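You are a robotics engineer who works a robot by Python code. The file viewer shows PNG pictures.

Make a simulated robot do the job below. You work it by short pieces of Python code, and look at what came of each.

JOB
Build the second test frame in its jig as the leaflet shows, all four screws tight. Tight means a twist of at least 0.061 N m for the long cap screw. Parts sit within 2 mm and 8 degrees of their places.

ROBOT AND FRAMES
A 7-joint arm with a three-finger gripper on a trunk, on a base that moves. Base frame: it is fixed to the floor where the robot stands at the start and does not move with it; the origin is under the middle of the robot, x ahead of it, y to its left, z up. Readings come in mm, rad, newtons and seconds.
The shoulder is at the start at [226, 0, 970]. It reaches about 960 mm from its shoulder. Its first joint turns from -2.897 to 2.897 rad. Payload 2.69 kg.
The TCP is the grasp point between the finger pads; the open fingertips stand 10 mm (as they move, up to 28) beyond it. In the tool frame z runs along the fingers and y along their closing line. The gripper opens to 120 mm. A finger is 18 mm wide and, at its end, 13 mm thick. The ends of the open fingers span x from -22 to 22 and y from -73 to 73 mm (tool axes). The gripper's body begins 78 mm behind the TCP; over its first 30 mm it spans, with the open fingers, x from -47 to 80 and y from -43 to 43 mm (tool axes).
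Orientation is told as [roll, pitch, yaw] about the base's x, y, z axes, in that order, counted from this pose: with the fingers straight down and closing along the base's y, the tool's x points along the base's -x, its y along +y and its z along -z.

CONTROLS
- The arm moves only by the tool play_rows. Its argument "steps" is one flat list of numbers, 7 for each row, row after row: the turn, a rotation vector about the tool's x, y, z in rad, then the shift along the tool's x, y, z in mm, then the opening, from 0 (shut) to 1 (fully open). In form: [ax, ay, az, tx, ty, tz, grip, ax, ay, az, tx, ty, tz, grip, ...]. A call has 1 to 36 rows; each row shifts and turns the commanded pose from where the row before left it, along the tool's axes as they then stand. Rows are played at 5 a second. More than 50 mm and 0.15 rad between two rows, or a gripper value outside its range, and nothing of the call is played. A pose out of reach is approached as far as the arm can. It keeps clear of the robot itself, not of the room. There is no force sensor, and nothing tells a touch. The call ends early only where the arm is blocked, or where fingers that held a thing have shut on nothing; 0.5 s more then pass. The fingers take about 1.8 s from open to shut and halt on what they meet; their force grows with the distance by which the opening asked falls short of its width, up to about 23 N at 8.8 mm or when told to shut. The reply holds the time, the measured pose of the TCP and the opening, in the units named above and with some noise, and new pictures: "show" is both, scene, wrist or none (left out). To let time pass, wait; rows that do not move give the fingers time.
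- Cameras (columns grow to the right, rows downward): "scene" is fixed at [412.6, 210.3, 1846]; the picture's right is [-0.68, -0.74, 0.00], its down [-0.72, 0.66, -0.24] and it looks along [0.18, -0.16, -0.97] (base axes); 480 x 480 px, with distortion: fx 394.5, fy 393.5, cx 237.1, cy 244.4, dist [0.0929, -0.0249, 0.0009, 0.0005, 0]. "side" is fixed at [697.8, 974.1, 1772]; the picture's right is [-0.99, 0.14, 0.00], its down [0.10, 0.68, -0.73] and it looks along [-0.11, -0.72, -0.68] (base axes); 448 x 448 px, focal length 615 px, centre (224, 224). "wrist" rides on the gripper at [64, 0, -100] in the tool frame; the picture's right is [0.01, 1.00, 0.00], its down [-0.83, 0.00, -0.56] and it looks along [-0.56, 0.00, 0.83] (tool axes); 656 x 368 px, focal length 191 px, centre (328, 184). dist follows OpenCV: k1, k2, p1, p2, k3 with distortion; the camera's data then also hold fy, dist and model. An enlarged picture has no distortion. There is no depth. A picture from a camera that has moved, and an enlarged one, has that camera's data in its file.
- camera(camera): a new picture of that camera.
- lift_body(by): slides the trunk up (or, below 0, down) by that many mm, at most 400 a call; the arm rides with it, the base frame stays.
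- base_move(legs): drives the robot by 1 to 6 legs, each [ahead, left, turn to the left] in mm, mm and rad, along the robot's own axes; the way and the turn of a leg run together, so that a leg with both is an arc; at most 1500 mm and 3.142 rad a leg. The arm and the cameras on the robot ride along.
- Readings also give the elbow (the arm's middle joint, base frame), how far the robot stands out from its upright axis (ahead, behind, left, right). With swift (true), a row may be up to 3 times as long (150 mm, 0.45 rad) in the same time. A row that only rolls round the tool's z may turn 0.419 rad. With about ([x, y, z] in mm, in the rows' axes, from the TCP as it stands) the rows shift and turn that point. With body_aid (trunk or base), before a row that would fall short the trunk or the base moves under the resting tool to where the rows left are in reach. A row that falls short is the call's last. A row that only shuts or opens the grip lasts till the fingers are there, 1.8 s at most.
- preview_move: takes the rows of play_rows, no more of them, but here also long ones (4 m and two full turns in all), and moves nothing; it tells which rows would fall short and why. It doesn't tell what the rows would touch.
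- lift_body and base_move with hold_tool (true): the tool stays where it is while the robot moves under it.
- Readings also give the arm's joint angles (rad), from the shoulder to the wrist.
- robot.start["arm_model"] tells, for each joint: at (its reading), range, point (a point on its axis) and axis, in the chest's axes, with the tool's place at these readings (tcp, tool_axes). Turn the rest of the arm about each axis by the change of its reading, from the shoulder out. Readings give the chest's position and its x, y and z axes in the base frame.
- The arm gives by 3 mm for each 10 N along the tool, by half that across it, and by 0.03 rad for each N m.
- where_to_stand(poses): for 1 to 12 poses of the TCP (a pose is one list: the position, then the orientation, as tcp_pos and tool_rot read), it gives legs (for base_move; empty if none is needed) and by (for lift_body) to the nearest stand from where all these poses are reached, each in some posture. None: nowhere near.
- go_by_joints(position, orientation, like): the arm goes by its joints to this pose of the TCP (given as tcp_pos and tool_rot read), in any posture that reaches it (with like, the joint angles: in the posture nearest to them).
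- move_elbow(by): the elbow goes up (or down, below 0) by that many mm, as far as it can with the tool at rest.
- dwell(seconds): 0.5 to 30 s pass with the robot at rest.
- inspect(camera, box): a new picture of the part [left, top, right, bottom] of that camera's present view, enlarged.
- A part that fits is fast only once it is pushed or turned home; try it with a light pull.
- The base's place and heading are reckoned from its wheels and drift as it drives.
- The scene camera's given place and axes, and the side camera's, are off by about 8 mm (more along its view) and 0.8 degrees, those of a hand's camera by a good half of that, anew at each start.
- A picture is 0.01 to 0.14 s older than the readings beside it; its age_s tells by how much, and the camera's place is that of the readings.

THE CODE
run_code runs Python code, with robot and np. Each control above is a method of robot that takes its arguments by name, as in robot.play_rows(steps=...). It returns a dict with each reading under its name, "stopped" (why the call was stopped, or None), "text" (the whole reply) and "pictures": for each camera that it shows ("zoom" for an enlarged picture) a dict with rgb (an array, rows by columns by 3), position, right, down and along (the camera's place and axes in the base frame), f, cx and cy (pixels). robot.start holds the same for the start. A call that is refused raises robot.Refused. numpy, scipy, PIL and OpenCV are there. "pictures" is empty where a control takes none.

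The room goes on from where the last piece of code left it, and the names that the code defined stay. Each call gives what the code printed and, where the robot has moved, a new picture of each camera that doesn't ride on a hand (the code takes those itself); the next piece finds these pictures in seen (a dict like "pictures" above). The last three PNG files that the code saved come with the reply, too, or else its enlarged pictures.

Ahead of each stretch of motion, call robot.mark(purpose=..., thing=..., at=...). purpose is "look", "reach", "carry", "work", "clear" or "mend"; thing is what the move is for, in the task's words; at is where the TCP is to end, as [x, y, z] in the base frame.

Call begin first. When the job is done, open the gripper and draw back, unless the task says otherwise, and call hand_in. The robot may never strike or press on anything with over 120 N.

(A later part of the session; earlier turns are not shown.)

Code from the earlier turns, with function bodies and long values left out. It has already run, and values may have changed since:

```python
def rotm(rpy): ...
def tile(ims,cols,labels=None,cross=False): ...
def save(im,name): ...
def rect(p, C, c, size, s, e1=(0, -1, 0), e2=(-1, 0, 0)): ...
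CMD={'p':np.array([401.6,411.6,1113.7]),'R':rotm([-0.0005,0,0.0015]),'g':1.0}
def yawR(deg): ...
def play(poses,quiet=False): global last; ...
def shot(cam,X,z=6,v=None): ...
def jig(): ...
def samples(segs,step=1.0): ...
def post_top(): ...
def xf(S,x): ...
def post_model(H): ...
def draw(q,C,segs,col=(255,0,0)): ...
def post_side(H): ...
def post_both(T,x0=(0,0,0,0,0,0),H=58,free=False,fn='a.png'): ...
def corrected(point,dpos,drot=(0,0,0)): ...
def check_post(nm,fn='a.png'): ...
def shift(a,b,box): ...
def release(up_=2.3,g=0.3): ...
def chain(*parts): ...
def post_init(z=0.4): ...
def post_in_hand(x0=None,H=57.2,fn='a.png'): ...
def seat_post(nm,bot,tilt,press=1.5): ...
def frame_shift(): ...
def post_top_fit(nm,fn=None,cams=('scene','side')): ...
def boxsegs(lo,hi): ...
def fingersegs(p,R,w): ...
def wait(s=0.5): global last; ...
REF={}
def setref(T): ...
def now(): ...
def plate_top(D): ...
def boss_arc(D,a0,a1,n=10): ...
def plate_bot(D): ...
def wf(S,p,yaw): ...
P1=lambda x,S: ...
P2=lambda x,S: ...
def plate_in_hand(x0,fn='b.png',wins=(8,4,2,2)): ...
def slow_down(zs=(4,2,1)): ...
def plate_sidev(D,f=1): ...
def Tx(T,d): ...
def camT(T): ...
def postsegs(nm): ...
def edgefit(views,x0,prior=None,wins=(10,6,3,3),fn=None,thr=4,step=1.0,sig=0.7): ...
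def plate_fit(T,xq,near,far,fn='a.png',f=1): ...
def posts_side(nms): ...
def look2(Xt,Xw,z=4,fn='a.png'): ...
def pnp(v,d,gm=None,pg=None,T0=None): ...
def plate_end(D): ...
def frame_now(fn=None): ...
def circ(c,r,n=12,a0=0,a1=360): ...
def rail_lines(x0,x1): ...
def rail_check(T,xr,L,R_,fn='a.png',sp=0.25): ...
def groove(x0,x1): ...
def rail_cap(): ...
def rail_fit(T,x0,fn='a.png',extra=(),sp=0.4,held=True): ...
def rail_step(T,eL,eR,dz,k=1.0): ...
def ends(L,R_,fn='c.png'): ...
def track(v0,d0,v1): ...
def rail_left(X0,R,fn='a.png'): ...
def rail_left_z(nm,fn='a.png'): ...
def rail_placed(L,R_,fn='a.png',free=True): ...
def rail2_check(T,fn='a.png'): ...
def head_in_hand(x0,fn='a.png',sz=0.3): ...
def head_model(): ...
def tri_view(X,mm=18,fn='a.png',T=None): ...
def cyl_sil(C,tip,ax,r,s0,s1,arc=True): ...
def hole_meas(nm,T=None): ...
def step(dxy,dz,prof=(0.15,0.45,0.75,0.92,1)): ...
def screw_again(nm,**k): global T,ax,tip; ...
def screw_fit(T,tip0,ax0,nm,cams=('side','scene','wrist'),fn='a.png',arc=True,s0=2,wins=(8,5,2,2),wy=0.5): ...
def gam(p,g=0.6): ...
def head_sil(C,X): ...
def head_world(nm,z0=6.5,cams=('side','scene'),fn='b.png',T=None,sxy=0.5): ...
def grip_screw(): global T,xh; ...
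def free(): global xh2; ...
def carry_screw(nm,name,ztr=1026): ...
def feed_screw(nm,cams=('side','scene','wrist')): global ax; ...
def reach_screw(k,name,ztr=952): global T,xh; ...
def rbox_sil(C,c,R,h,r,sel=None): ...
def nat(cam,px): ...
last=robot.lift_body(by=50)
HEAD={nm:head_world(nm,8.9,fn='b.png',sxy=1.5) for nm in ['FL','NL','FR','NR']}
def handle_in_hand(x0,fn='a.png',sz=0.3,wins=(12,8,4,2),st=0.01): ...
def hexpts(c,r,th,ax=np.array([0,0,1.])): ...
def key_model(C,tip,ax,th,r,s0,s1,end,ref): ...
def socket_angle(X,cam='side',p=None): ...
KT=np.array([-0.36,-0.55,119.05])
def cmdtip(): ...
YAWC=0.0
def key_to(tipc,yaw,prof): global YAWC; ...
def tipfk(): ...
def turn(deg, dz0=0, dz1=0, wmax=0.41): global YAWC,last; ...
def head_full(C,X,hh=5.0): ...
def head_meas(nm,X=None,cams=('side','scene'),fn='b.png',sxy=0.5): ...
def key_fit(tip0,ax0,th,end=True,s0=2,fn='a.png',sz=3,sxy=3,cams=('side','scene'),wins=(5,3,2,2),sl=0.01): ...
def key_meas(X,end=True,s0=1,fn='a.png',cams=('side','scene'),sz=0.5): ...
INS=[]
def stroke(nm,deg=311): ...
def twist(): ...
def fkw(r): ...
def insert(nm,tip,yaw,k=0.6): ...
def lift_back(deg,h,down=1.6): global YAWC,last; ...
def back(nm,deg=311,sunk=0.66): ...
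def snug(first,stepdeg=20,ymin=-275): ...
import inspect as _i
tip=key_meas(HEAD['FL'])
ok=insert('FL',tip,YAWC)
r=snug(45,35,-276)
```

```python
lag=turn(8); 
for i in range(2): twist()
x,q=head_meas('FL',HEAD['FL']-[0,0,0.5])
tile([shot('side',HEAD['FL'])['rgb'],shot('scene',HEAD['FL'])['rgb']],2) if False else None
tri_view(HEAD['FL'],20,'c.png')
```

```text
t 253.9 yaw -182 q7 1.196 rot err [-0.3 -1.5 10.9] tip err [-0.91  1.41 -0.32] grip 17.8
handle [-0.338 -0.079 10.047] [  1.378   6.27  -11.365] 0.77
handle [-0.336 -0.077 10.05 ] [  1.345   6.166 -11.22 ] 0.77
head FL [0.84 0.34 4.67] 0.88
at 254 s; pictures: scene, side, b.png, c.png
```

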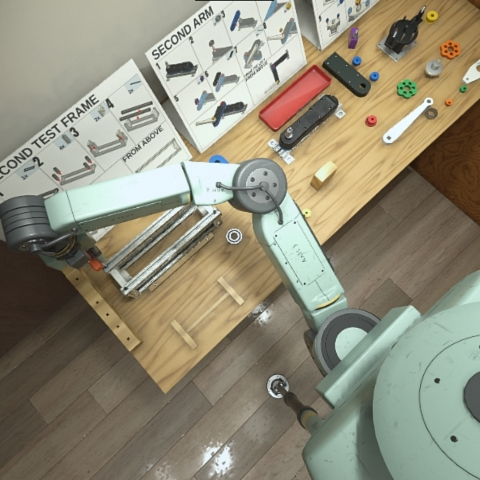

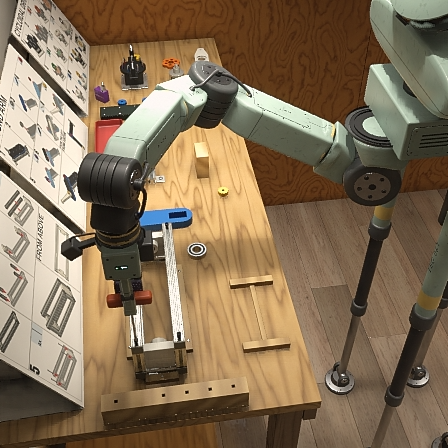

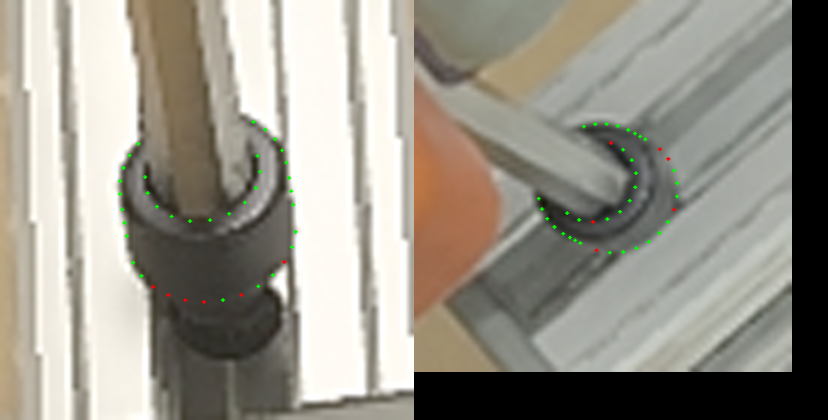

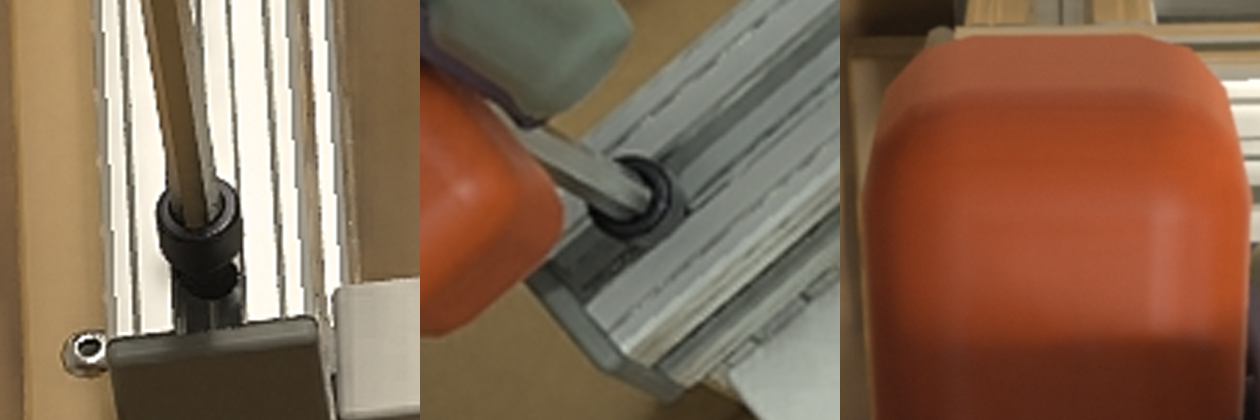

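```python
X=x+[0,0,0.26]
ims=[]
for cam in ('side','scene'):
    acc=[]
    for i in range(8):
        p=shot(cam,X+np.random.randn(3)*0.7)
        im,W=rect(p,p['C'],X-[0,0,0.3],12,45,(1,0,0),(0,1,0)); acc.append(im.astype(float))
    m=np.mean(acc,0); ims.append((255*np.clip(m/160,0,1)**0.5).astype(np.uint8))
from PIL import Image
Image.fromarray(np.hstack(ims)).save('c.png')
```

```text
at 254 s; pictures: c.png
```

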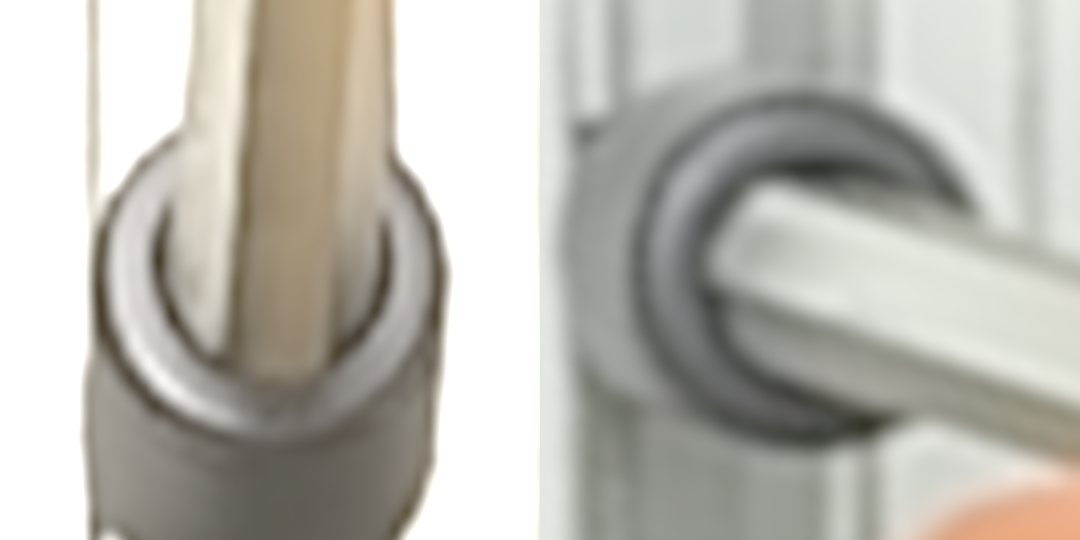

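```python
lag=turn(15); 
for i in range(2): twist()
x,q=head_meas('FL',x)
print(last['tcp_pos'],last['tool_rot'],CMD['p'],np.radians(YAWC)%(2*np.pi))
```

```text
t 254.7 yaw -197 q7 1.463 rot err [-1.7 -0.8 14. ] tip err [-0.44  1.21 -0.25] grip 18.4
handle [-0.245 -0.142  9.918] [  2.265   7.352 -20.569] 0.86
handle [-0.248 -0.139  9.914] [  2.127   7.446 -20.618] 0.85
head FL [1.56 0.2  4.73] 0.88
[751.1, 325.1, 1017.7] [0.0, 0.005, 2.858] [ 751.403  323.061 1016.951] 2.844886680750757
at 255 s; pictures: scene, side, b.png
```

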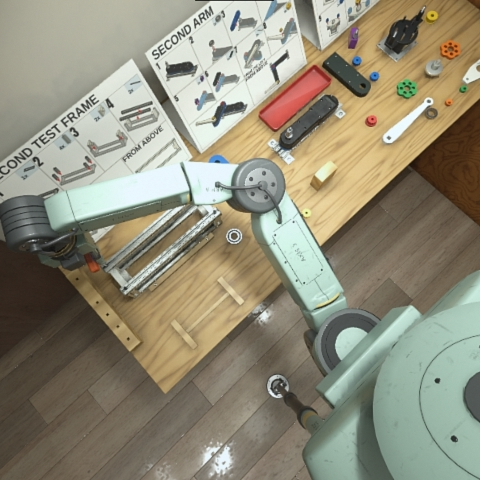

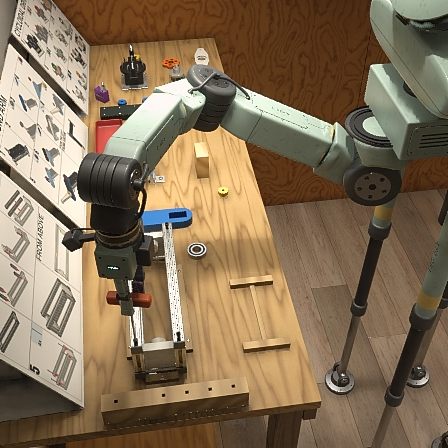

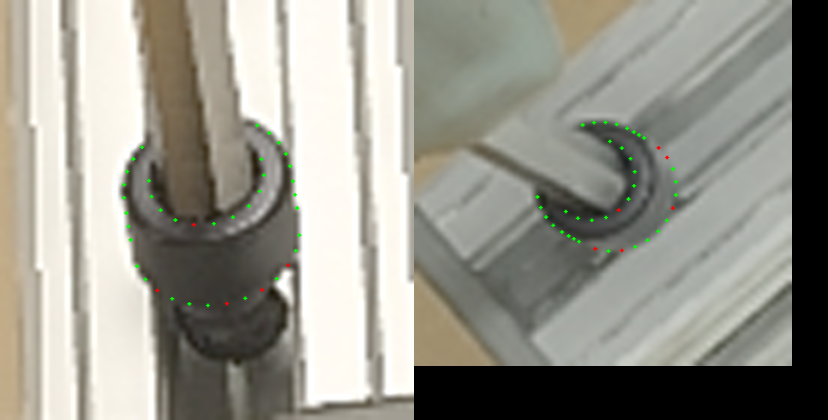

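```python
HEAD['FL']=x+[0,0,0.26]
robot.mark(purpose='carry',thing='hex key to the near left long cap screw',at=(HEAD['NL']+[0,0,121]).tolist())
t0=cmdtip()
key_to(t0+[0,0,16],YAWC+8,[(0.6,0,0.0),(0.8,0,0.15),(0.9,0,0.5),(1,0,0.85),(1,0,1)])
for i in range(2): twist()
print(last['grip_width'])
h=head_world('FL',5.0,sxy=2); HEAD['FL']=h
print([socket_angle(h,c) for c in ('side','side','scene','scene')])
tip=key_meas(h)
tri_view(h,20,'c.png')
```

```text
handle [-0.405  0.038  9.953] [-1.959  7.946 -2.565] 0.74
handle [ 0.033 -0.079  9.682] [11.293  1.154 -6.645] 0.74
17.9
head FL [1.596 0.1   4.927] 0.95
[(0.3, 0.54), (0.6, 0.54), (59.6, 0.42), (59.6, 0.47)]
tip-head fk [-0.1   0.19 11.85] seen [-0.37 -0.13 12.72] lean [ 1.2 -4. ] 0.88
at 256 s; pictures: scene, side, b.png, a.png, c.png
```

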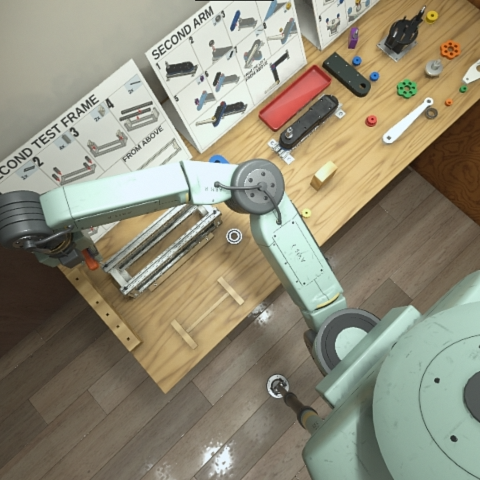

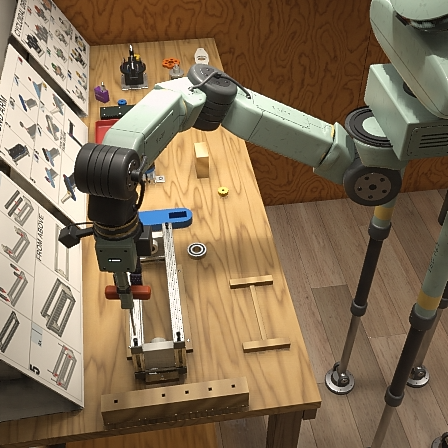

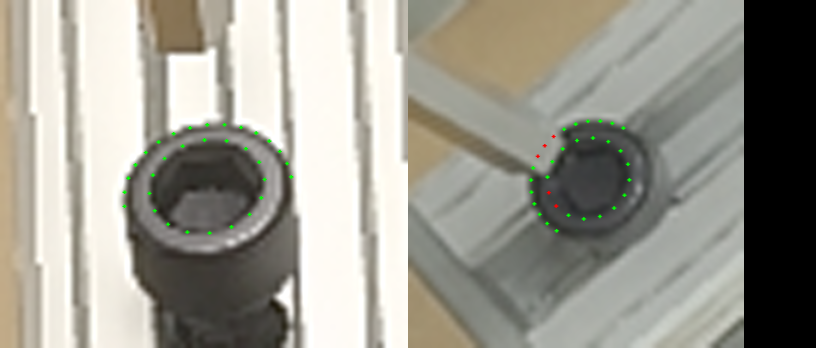

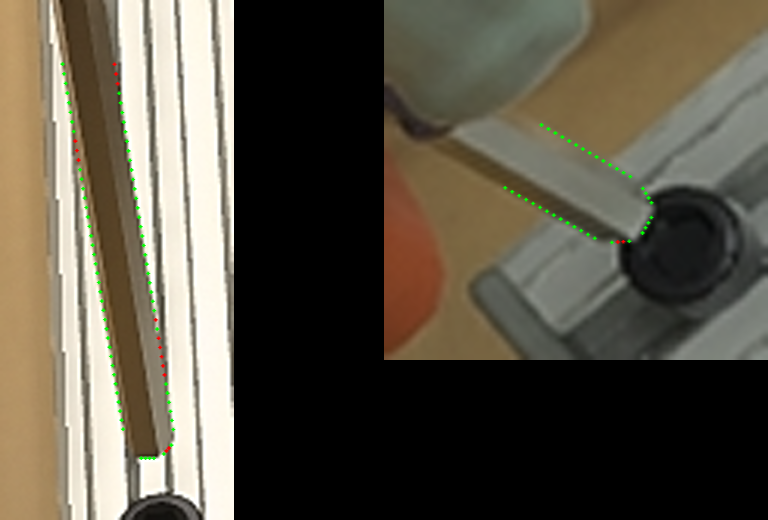

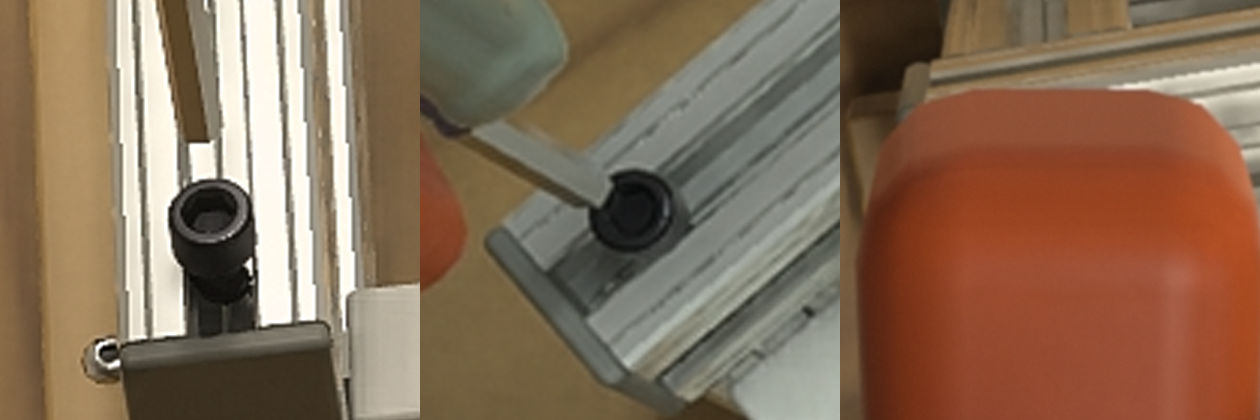

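```python
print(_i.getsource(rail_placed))
for nm in ('NL','NR','FR'):
    try:
        h=head_world(nm,8.9,sxy=2,fn=f'h{nm}.png'); print([socket_angle(h,c) for c in ('side','scene')])
    except Exception as e: print(nm,e)
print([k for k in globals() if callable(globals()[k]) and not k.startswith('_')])
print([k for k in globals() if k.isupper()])
```

```text
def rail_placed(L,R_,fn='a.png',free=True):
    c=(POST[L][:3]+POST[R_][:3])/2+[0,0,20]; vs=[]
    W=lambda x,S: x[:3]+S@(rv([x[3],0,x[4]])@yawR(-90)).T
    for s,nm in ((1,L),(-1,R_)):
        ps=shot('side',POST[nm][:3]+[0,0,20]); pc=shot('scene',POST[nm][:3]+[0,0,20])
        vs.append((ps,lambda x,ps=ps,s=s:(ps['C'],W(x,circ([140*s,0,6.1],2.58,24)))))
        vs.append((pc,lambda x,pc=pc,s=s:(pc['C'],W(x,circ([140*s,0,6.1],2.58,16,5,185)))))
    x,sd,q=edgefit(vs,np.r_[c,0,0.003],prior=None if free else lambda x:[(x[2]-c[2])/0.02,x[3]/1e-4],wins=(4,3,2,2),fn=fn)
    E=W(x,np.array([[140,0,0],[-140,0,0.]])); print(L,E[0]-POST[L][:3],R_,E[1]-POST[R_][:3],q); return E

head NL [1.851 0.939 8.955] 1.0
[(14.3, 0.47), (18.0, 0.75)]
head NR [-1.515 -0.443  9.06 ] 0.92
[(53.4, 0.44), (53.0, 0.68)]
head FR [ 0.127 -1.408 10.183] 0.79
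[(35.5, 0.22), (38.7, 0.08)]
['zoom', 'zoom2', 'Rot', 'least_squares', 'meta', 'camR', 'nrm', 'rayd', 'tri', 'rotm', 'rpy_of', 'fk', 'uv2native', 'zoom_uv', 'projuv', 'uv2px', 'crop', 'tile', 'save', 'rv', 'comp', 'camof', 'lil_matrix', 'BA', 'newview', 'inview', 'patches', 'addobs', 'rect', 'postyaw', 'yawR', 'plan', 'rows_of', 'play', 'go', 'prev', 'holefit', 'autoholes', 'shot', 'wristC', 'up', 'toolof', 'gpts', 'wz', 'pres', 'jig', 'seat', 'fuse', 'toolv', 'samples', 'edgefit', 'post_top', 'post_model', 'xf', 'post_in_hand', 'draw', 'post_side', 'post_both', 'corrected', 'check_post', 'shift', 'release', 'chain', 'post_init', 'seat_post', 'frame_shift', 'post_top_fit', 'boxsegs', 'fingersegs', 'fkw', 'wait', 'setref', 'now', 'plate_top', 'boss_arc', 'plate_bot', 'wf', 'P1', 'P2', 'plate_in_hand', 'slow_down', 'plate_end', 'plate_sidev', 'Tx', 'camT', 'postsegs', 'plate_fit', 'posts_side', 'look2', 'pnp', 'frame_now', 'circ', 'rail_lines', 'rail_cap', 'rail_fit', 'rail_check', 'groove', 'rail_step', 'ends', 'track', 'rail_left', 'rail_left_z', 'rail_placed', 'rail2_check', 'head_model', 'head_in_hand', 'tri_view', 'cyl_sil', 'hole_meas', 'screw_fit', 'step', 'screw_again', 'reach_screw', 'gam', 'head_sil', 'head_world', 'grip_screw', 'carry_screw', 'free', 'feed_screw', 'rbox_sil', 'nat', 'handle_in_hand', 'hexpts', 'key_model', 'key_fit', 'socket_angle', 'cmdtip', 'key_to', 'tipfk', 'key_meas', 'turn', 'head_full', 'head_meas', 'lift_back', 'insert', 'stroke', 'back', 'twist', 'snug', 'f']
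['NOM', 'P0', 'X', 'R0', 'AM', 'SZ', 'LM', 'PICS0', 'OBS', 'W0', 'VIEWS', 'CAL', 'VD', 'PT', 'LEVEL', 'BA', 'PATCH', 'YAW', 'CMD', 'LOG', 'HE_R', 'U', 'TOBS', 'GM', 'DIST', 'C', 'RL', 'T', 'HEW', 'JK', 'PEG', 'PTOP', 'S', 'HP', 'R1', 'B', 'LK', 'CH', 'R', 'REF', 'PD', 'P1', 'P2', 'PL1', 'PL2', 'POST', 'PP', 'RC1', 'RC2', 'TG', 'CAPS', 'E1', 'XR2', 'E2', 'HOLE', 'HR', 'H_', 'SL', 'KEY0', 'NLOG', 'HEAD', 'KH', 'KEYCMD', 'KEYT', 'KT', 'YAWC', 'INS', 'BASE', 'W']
at 256 s; pictures: hNL.png, hNR.png, hFR.png
```

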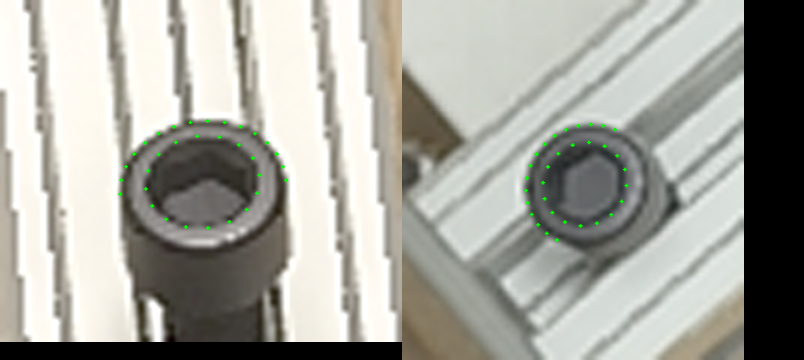

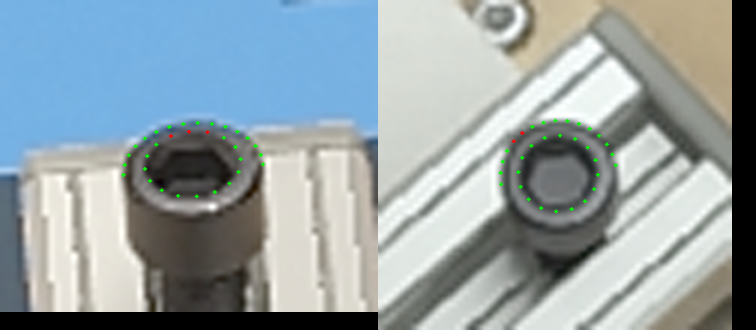

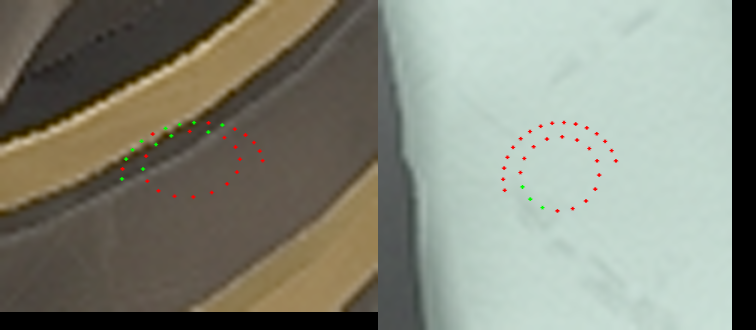

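```python
HEAD['NL']=head_world('NL',8.9,sxy=3,fn=None); HEAD['NR']=head_world('NR',8.9,sxy=3,fn=None)
def ss(u): u=np.clip(u,0,1); return u*u*(3-2*u)
def key_fly(tgt,yaw,n,zc,play_=True):
    # tip path to tgt over the height zc, rolling on the way
    global last,YAWC
    t0=cmdtip(); y0=YAWC; rows=[]; tp,yp=t0,y0; g=float(CMD['g'])
    a=abs(np.radians(yaw-y0)); m=n-1
    st=np.array([min(0.41,0.14*(i+1),0.14*(m-i)) for i in range(m)]+[0]); assert st.sum()>=a; yf=np.cumsum(st)/st.sum()
    for i in range(1,n+1):
        t=t0+(tgt-t0)*ss(i/(n-1)); t[2]=t0[2]+(zc-t0[2])*ss(i/3.)+(tgt[2]-zc)*ss((i-(n-4))/4.); y=y0+(yaw-y0)*yf[i-1]
        d=yawR(yp).T@(t-tp); rows+=[0,0,float(-np.radians(y-yp)),*map(float,d),g]; tp,yp=t,y
    if not play_: return rows
    last=robot.play_rows(steps=rows,about=KT.tolist())
    YAWC=yaw; CMD['R']=yawR(yaw); CMD['p']=tgt-CMD['R']@KT
    if last['stopped']: print('STOPPED',last['text'])
    print('t',last['t'],'q',last['joint angles'],'d',np.round(np.array(last['tcp_pos'])-CMD['p'],2),'chest',last['chest position'])
tgt=HEAD['NL']+[1.8,-0.6,2.3]
print(cmdtip(),tgt); print(np.round(np.array(key_fly(tgt,18,12,916,False)).reshape(-1,7),2))
try:
    key_fly(tgt,18,12,916)
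    tip=key_meas(HEAD['NL'])
except robot.Refused as e: print('refused',e)
```

```text
head NL [1.852 0.939 8.955] 1.0
head NR [-1.514 -0.443  9.061] 0.92
[751.22  323.692 913.901] [678.449 324.488 907.84 ]
[[ 0.    0.   -0.14 -1.68  0.25 -0.54  0.  ]
 [ 0.    0.   -0.27 -4.65  0.05 -1.01  0.  ]
 [ 0.    0.   -0.4  -6.71 -1.8  -0.54  0.  ]
 [ 0.    0.   -0.4  -6.77 -5.28  0.    0.  ]
 [ 0.    0.   -0.4  -4.67 -8.35  0.    0.  ]
 [ 0.    0.   -0.4  -1.09 -9.84  0.    0.  ]
 [ 0.    0.   -0.4   2.73 -9.17  0.    0.  ]
 [ 0.    0.   -0.4   5.45 -6.63  0.    0.  ]
 [ 0.    0.   -0.4   6.15 -3.23  1.28  0.  ]
 [ 0.    0.   -0.27  4.63 -0.39  2.81  0.  ]
 [ 0.    0.   -0.14  1.66  0.32  2.81  0.  ]
 [ 0.    0.   -0.    0.    0.    1.28  0.  ]]
refused row 2 steps farther than a row can; nothing moved
at 256 s; pictures: scene, side, 1308_zoom.png, 1309_zoom.png, 1310_zoom.png
```

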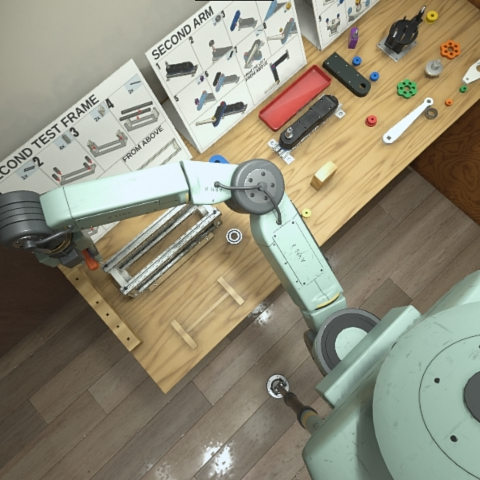

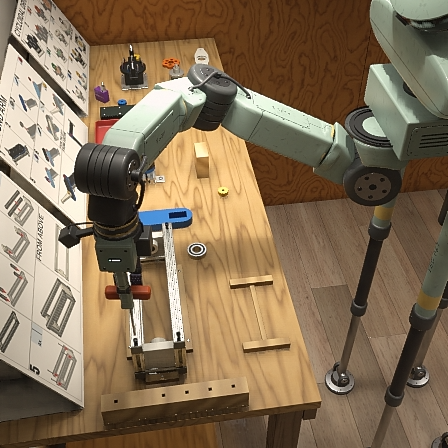

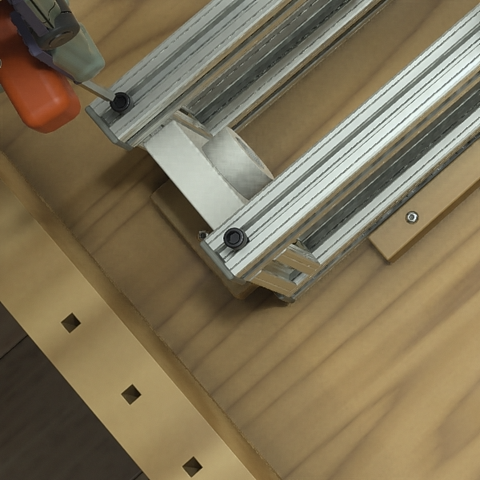

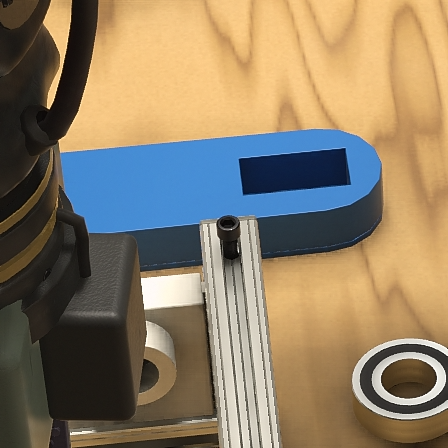

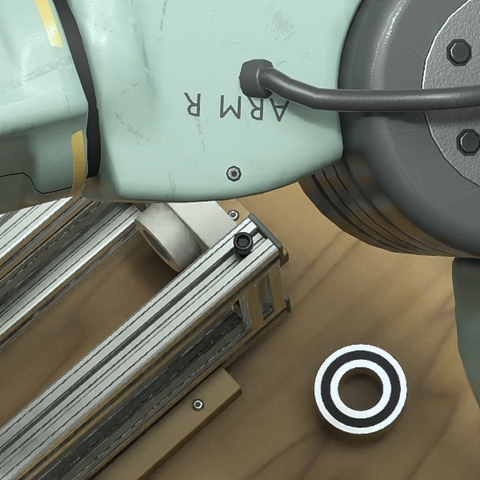

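```python
def key_fly(tgt,yaw,zc,n=None,vmax=28):
    global last,YAWC
    t0=cmdtip(); y0=YAWC; a=abs(np.radians(yaw-y0)); d=np.linalg.norm((tgt-t0)[:2])
    m=max(6,int(np.ceil(1.5*d/vmax)))
    while True:
        st=np.array([min(0.148,0.075*(i+1),0.075*(m-i)) for i in range(m)]+[0])
        if st.sum()>=a: break
        m+=1
    n=m+1; yf=np.cumsum(st)/st.sum(); ps=[]
    for i in range(1,n+1):
        t=t0+(tgt-t0)*ss(i/(n-1)); t[2]=t0[2]+(zc-t0[2])*ss(i/3.)+(tgt[2]-zc)*ss((i-(n-4))/4.); R=yawR(y0+(yaw-y0)*yf[i-1])
        ps.append((t-R@KT,R,CMD['g']))
    YAWC=yaw; play(ps,quiet=True)
    print('rows',n,'t',last['t'],'q',last['joint angles'],'d',np.round(np.array(last['tcp_pos'])-CMD['p'],2),'chest',last['chest position'])
key_fly(tgt,18,915)
tip=key_meas(HEAD['NL']); print(tip-cmdtip())
```

```text
rows 27 t 261.8 q [0.321, 1.873, -1.208, 1.648, -1.225, 1.89, -2.016] d [-1.74  2.1   0.01] chest [165.2, 72.0, 1019.4]
tip-head fk [-0.86  2.4   2.88] seen [-0.51  2.88  2.69] lean [-2.6  4.1] 0.97
[-2.306  3.476  0.395]
at 262 s; pictures: scene, side, a.png
```

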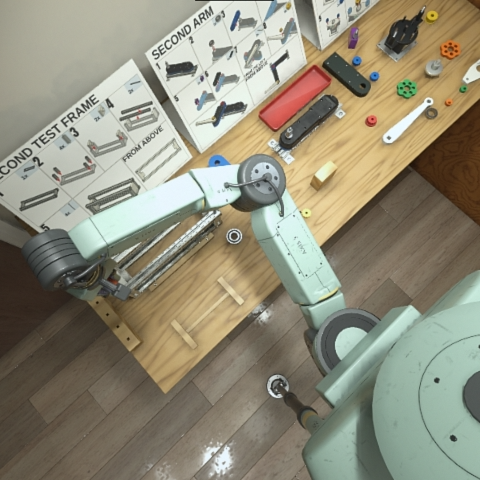

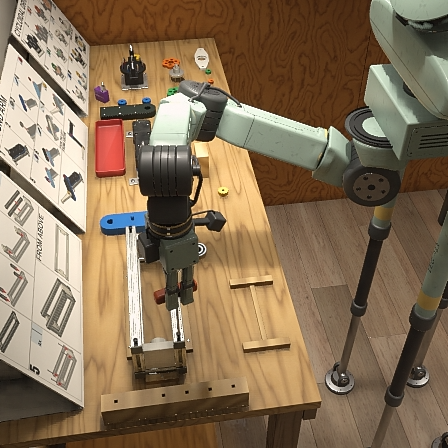

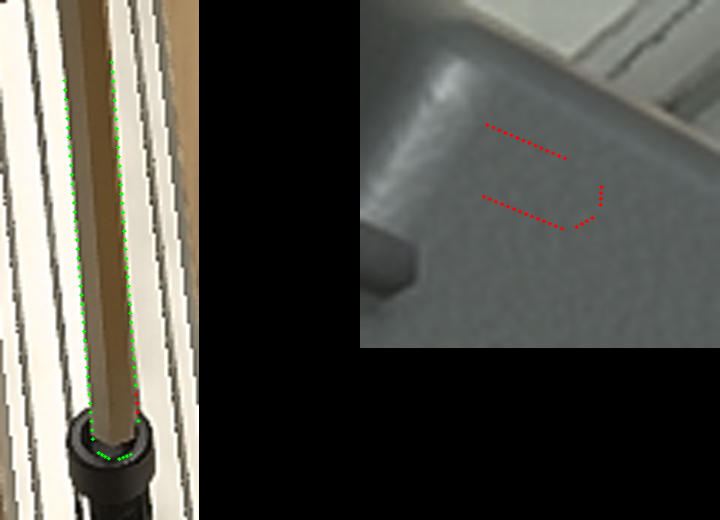

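```python
print(REF)
print(np.array(last['tcp_pos'])+rotm(last['tool_rot'])@KT-HEAD['NL'])
for i in range(2): twist()
T=now(); a=T[1]@(np.r_[-0.3,0,9.8]-KT); a/=np.linalg.norm(a); print(a)
t,a,q,rr=key_fit(HEAD['NL']+[-0.6,0.9,2.8],a,np.radians(YAWC),True,1,'a.png',sz=0.5,sxy=2,cams=('side',),sl=0.003); print(t-HEAD['NL'],a,q)
tri_view(HEAD['NL'],12,'c.png')
```

```text
{'dp': array([-1.278,  1.271, -0.479]), 'dR': array([[ 1.   , -0.001, -0.   ],
       [ 0.001,  1.   ,  0.001],
       [ 0.   , -0.001,  1.   ]])}
[0.327 1.462 2.312]
handle [-0.391  0.034  9.969] [-0.553  5.461 -1.94 ] 0.86
handle [-0.397  0.034  9.98 ] [-0.568  5.197 -1.934] 0.85
[-0.004  0.004  1.   ]
[-0.55   1.376  2.783] [-0.003  0.004  1.   ] 0.97
at 262 s; pictures: a.png, c.png
```

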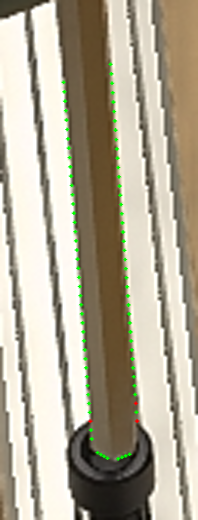

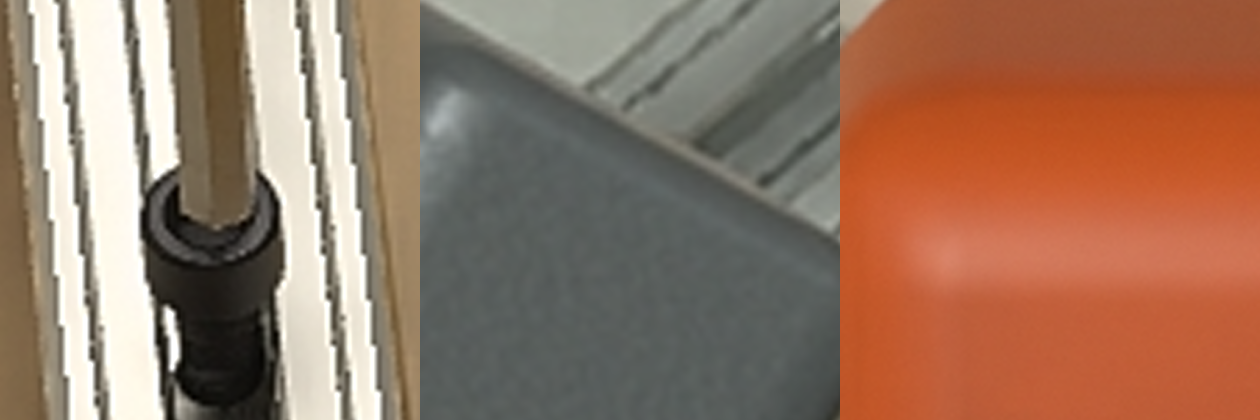

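```python
for i in range(4):
    r=robot.camera(camera='wrist'); print({k:v for k,v in r.items() if k not in('pictures','text')}, r['pictures']['wrist']['position'])
Hc=t+a*109.1
save(tile([shot('side',Hc)['rgb'],shot('scene',Hc)['rgb']],2),'c.png')
save(r['pictures']['wrist']['rgb'],'d.png')
```

```text
{'stopped': None, 'taken': ''} [ 615.6  308.1 1128.2]
{'stopped': None, 'taken': ''} [ 615.6  308.1 1128.2]
{'stopped': None, 'taken': ''} [ 615.6  308.1 1128.2]
{'stopped': None, 'taken': ''} [ 615.6  308.1 1128.2]
at 262 s; pictures: c.png, d.png
```

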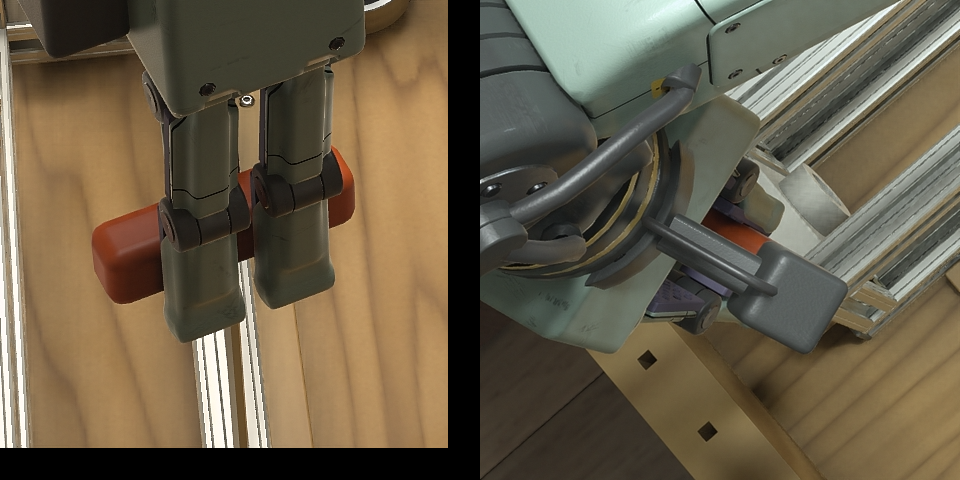

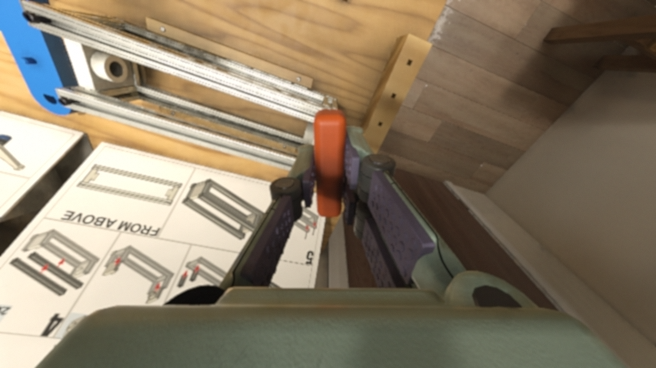

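```python
tip=HEAD['NL']+[-0.55,1.2,2.55]; REF['dp']=REF['dp']+(tip-tipfk())
def tiprd(): return np.array(last['tcp_pos'])+rotm(last['tool_rot'])@KT
RD0=tiprd()-tip
robot.mark(purpose='work',thing='near left long cap screw',at=(HEAD['NL']+[0,0,116.5]).tolist())
key_to(cmdtip()+[0.45,-1.2,-1.4],15,[(0.3,0.5,0.3),(0.8,1,0.8),(1,1,1)])
tip=key_meas(HEAD['NL'],cams=('side',)); print('rd',tiprd()-RD0-HEAD['NL'])
tri_view(HEAD['NL'],12,'c.png')
```

```text
tip-head fk [-0.32 -1.2   0.34] seen [-0.8  -0.96  0.26] lean [-2.4  4.5] 1.0
rd [-0.805 -1.225  0.949]
at 263 s; pictures: scene, side, a.png, c.png
```

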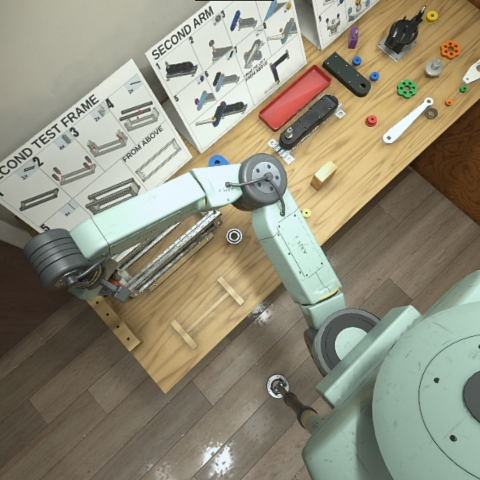

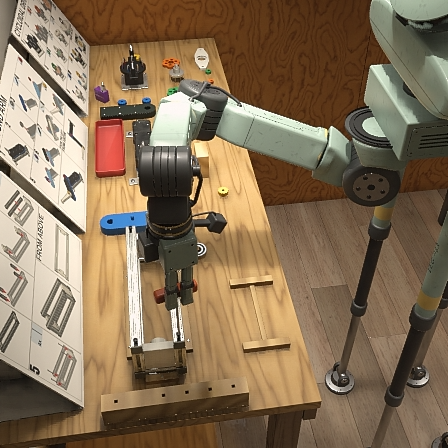

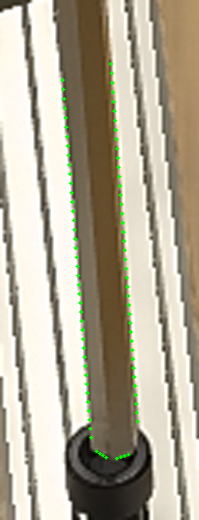

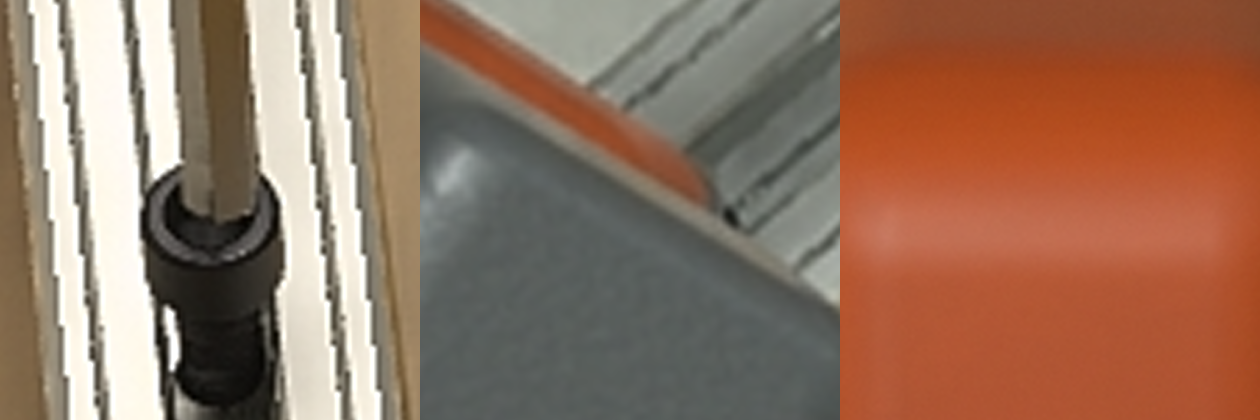

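```python
key_to(cmdtip()+[0.65,0.5,0.0],16,[(1,1,1)])
tip=key_meas(HEAD['NL'],cams=('side',)); print('rd',tiprd()-RD0-HEAD['NL'])
e=tip-HEAD['NL']
if np.hypot(*e[:2])<0.55:
    print(insert('NL',tip,YAWC)); key_meas(HEAD['NL'],end=False,cams=('side',))
tri_view(HEAD['NL'],12,'c.png')
```

```text
tip-head fk [-0.26 -0.76  0.8 ] seen [-0.63 -0.55  0.74] lean [-2.9  2.4] 0.98
rd [-0.601 -1.317  0.749]
at 263 s; pictures: scene, side, a.png, c.png
```

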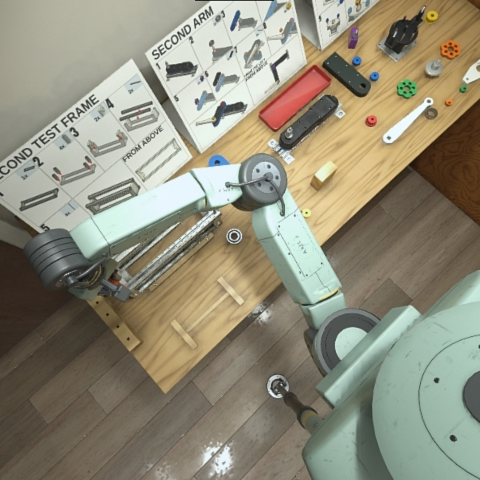

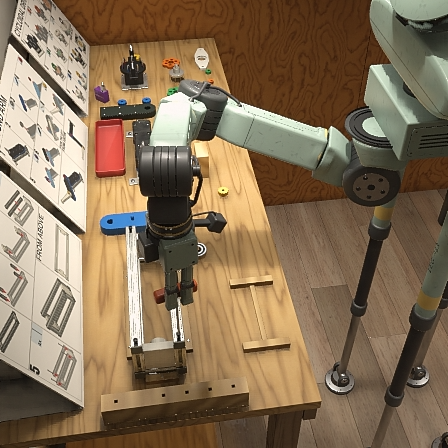

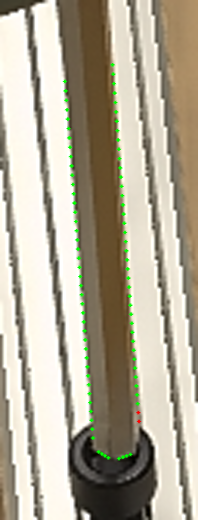

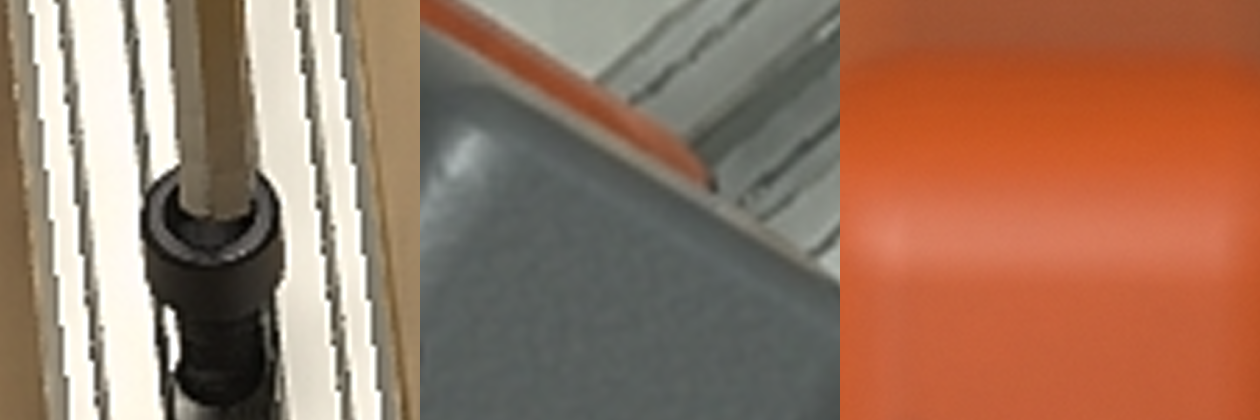

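```python
ok=insert('NL',tip,YAWC,k=0.5); print(ok); key_meas(HEAD['NL'],end=not ok,cams=('side',)); print('rd',tiprd()-RD0-HEAD['NL'])
tri_view(HEAD['NL'],12,'c.png'); print(last["joints allow a turn about the tool's z of"])
```

```text
inserted [ 0.61 -0.69 -3.24] cmd [ 3.22 -1.02 -3.6 ]
True
tip-head fk [ 0.61 -0.69 -3.24] seen [ 0.05 -0.53 -3.24] lean [-2.2  6. ] 0.71
rd [ 0.269  0.319 -3.352]
[5.061, -1.047]
at 264 s; pictures: scene, side, a.png, c.png
```

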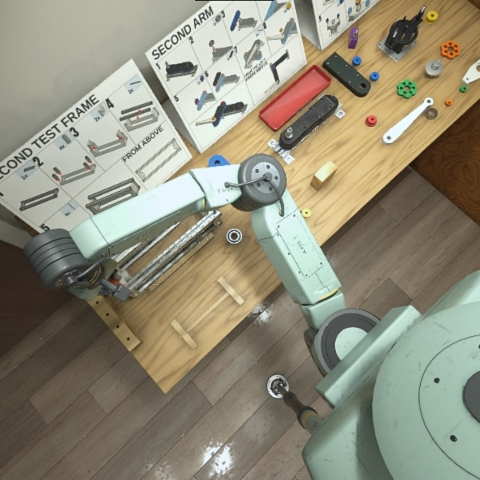

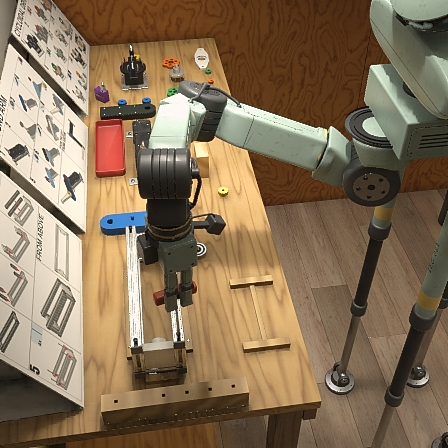

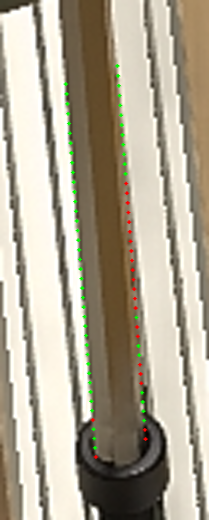

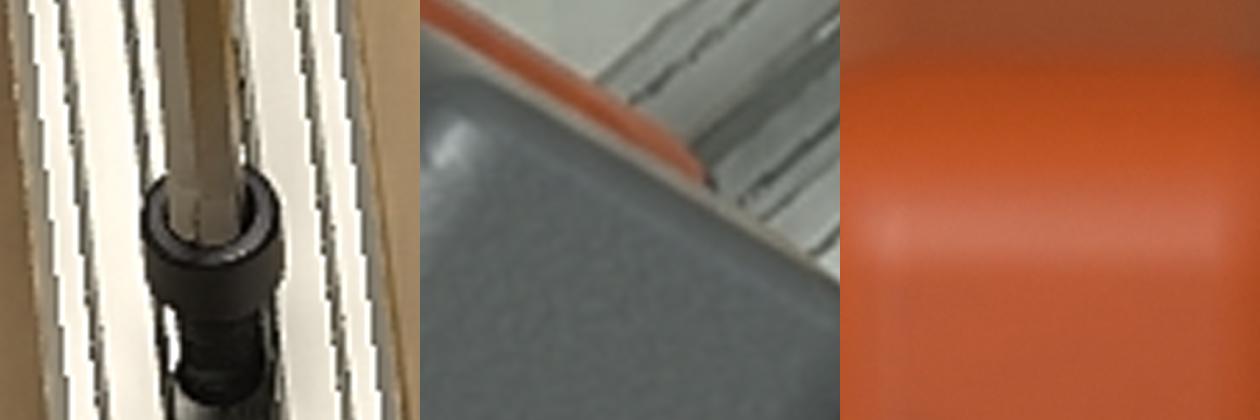

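```python
x=stroke('NL',276)
tip=back('NL',311,0.6); print('cmd-head',cmdtip()-HEAD['NL'],'rd',tiprd()-RD0-HEAD['NL'])
```

```text
t 267.7 yaw -260 q7 2.751 rot err [-2.9  7.  -3. ] tip err [-3.36  1.26  0.38] grip 17.9
head NL [1.88 0.97 8.02] 0.84
head NL [1.88 0.96 7.97] 0.82
tip-head fk [ 2.6  -0.09  2.14] seen [2.25 0.24 2.2 ] lean [-4.2 -0.5] 0.95
cmd-head [ 3.187 -1.045  1.93 ] rd [1.588 0.004 2.778]
at 272 s; pictures: scene, side, b.png, a.png
```

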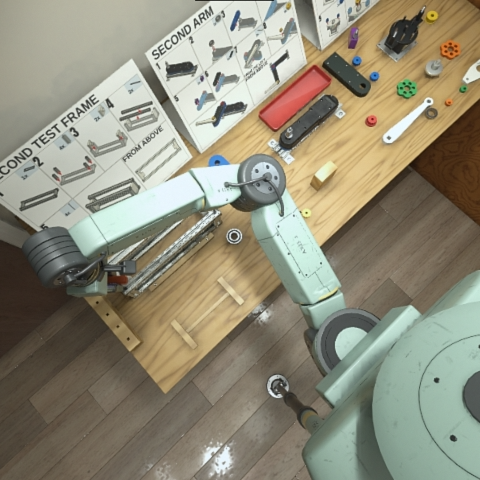

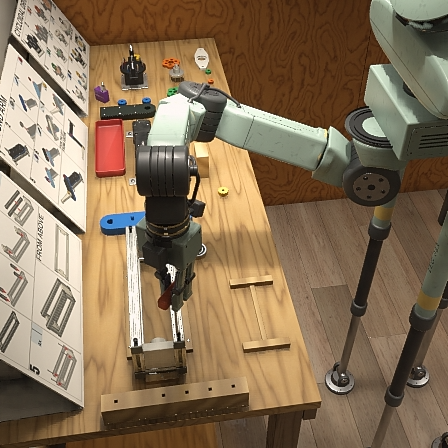

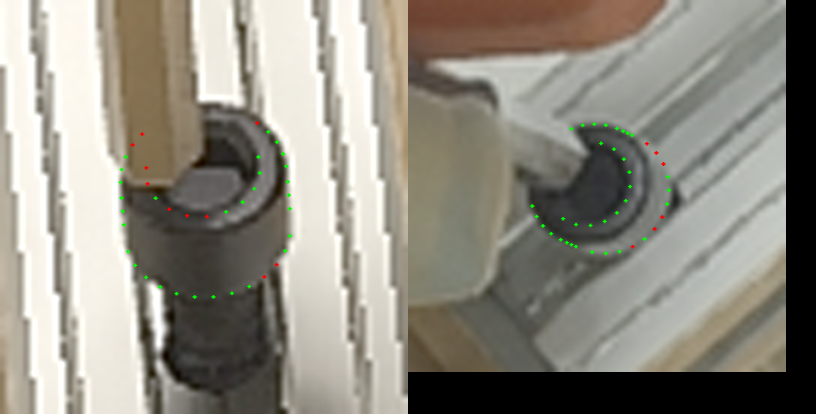

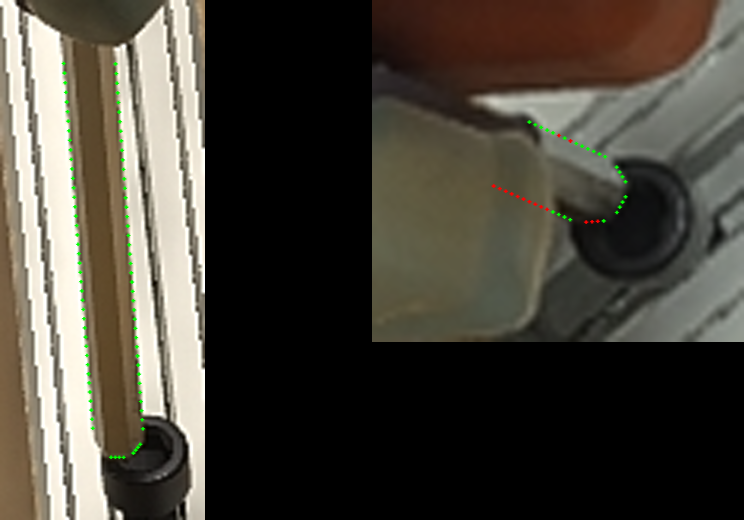

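```python
def seek(nm,tip,cams=('side','scene'),tol=0.85,n=3):
    for i in range(n+1):
        e=tip-HEAD[nm]
        if np.hypot(*e[:2])<tol and e[2]<3.2: return insert(nm,tip,YAWC,k=0.55)
        if i==n or e[2]<0.25: return False
        REF['dp']=REF['dp']+0.5*(tip-tipfk())
        key_to(cmdtip()-np.r_[0.6*e[:2],max(e[2]-1.4,-0.3)],YAWC,[(1,0.7,0.5),(1,1,1)])
        tip=key_meas(HEAD[nm],cams=cams); globals()['tip']=tip; print('  cmd-head',np.round(cmdtip()-HEAD[nm],2))
ok=seek('NL',tip); print(ok)
if ok:
    x=stroke('NL'); tip=back('NL'); print('cmd-head',cmdtip()-HEAD['NL'])
```

```text
tip-head fk [ 0.52 -0.34  1.11] seen [0.72 0.35 1.81] lean [-5.5  0.7] 0.83
  cmd-head [ 1.84 -1.19  1.13]
inserted [-0.2   0.09 -2.43] cmd [ 1.44 -1.39 -3.6 ]
True
t 277.1 yaw -260 q7 2.759 rot err [-2.  -5.4 -1.4] tip err [-1.23  1.54  1.61] grip 18.1
head NL [1.87 0.93 7.29] 0.81
head NL [1.58 0.88 7.35] 0.8
tip-head fk [0.81 1.01 1.84] seen [0.44 0.78 1.83] lean [-2.6  1.7] 0.84
cmd-head [ 1.743 -1.308  1.819]
at 281 s; pictures: scene, side, b.png, a.png
```

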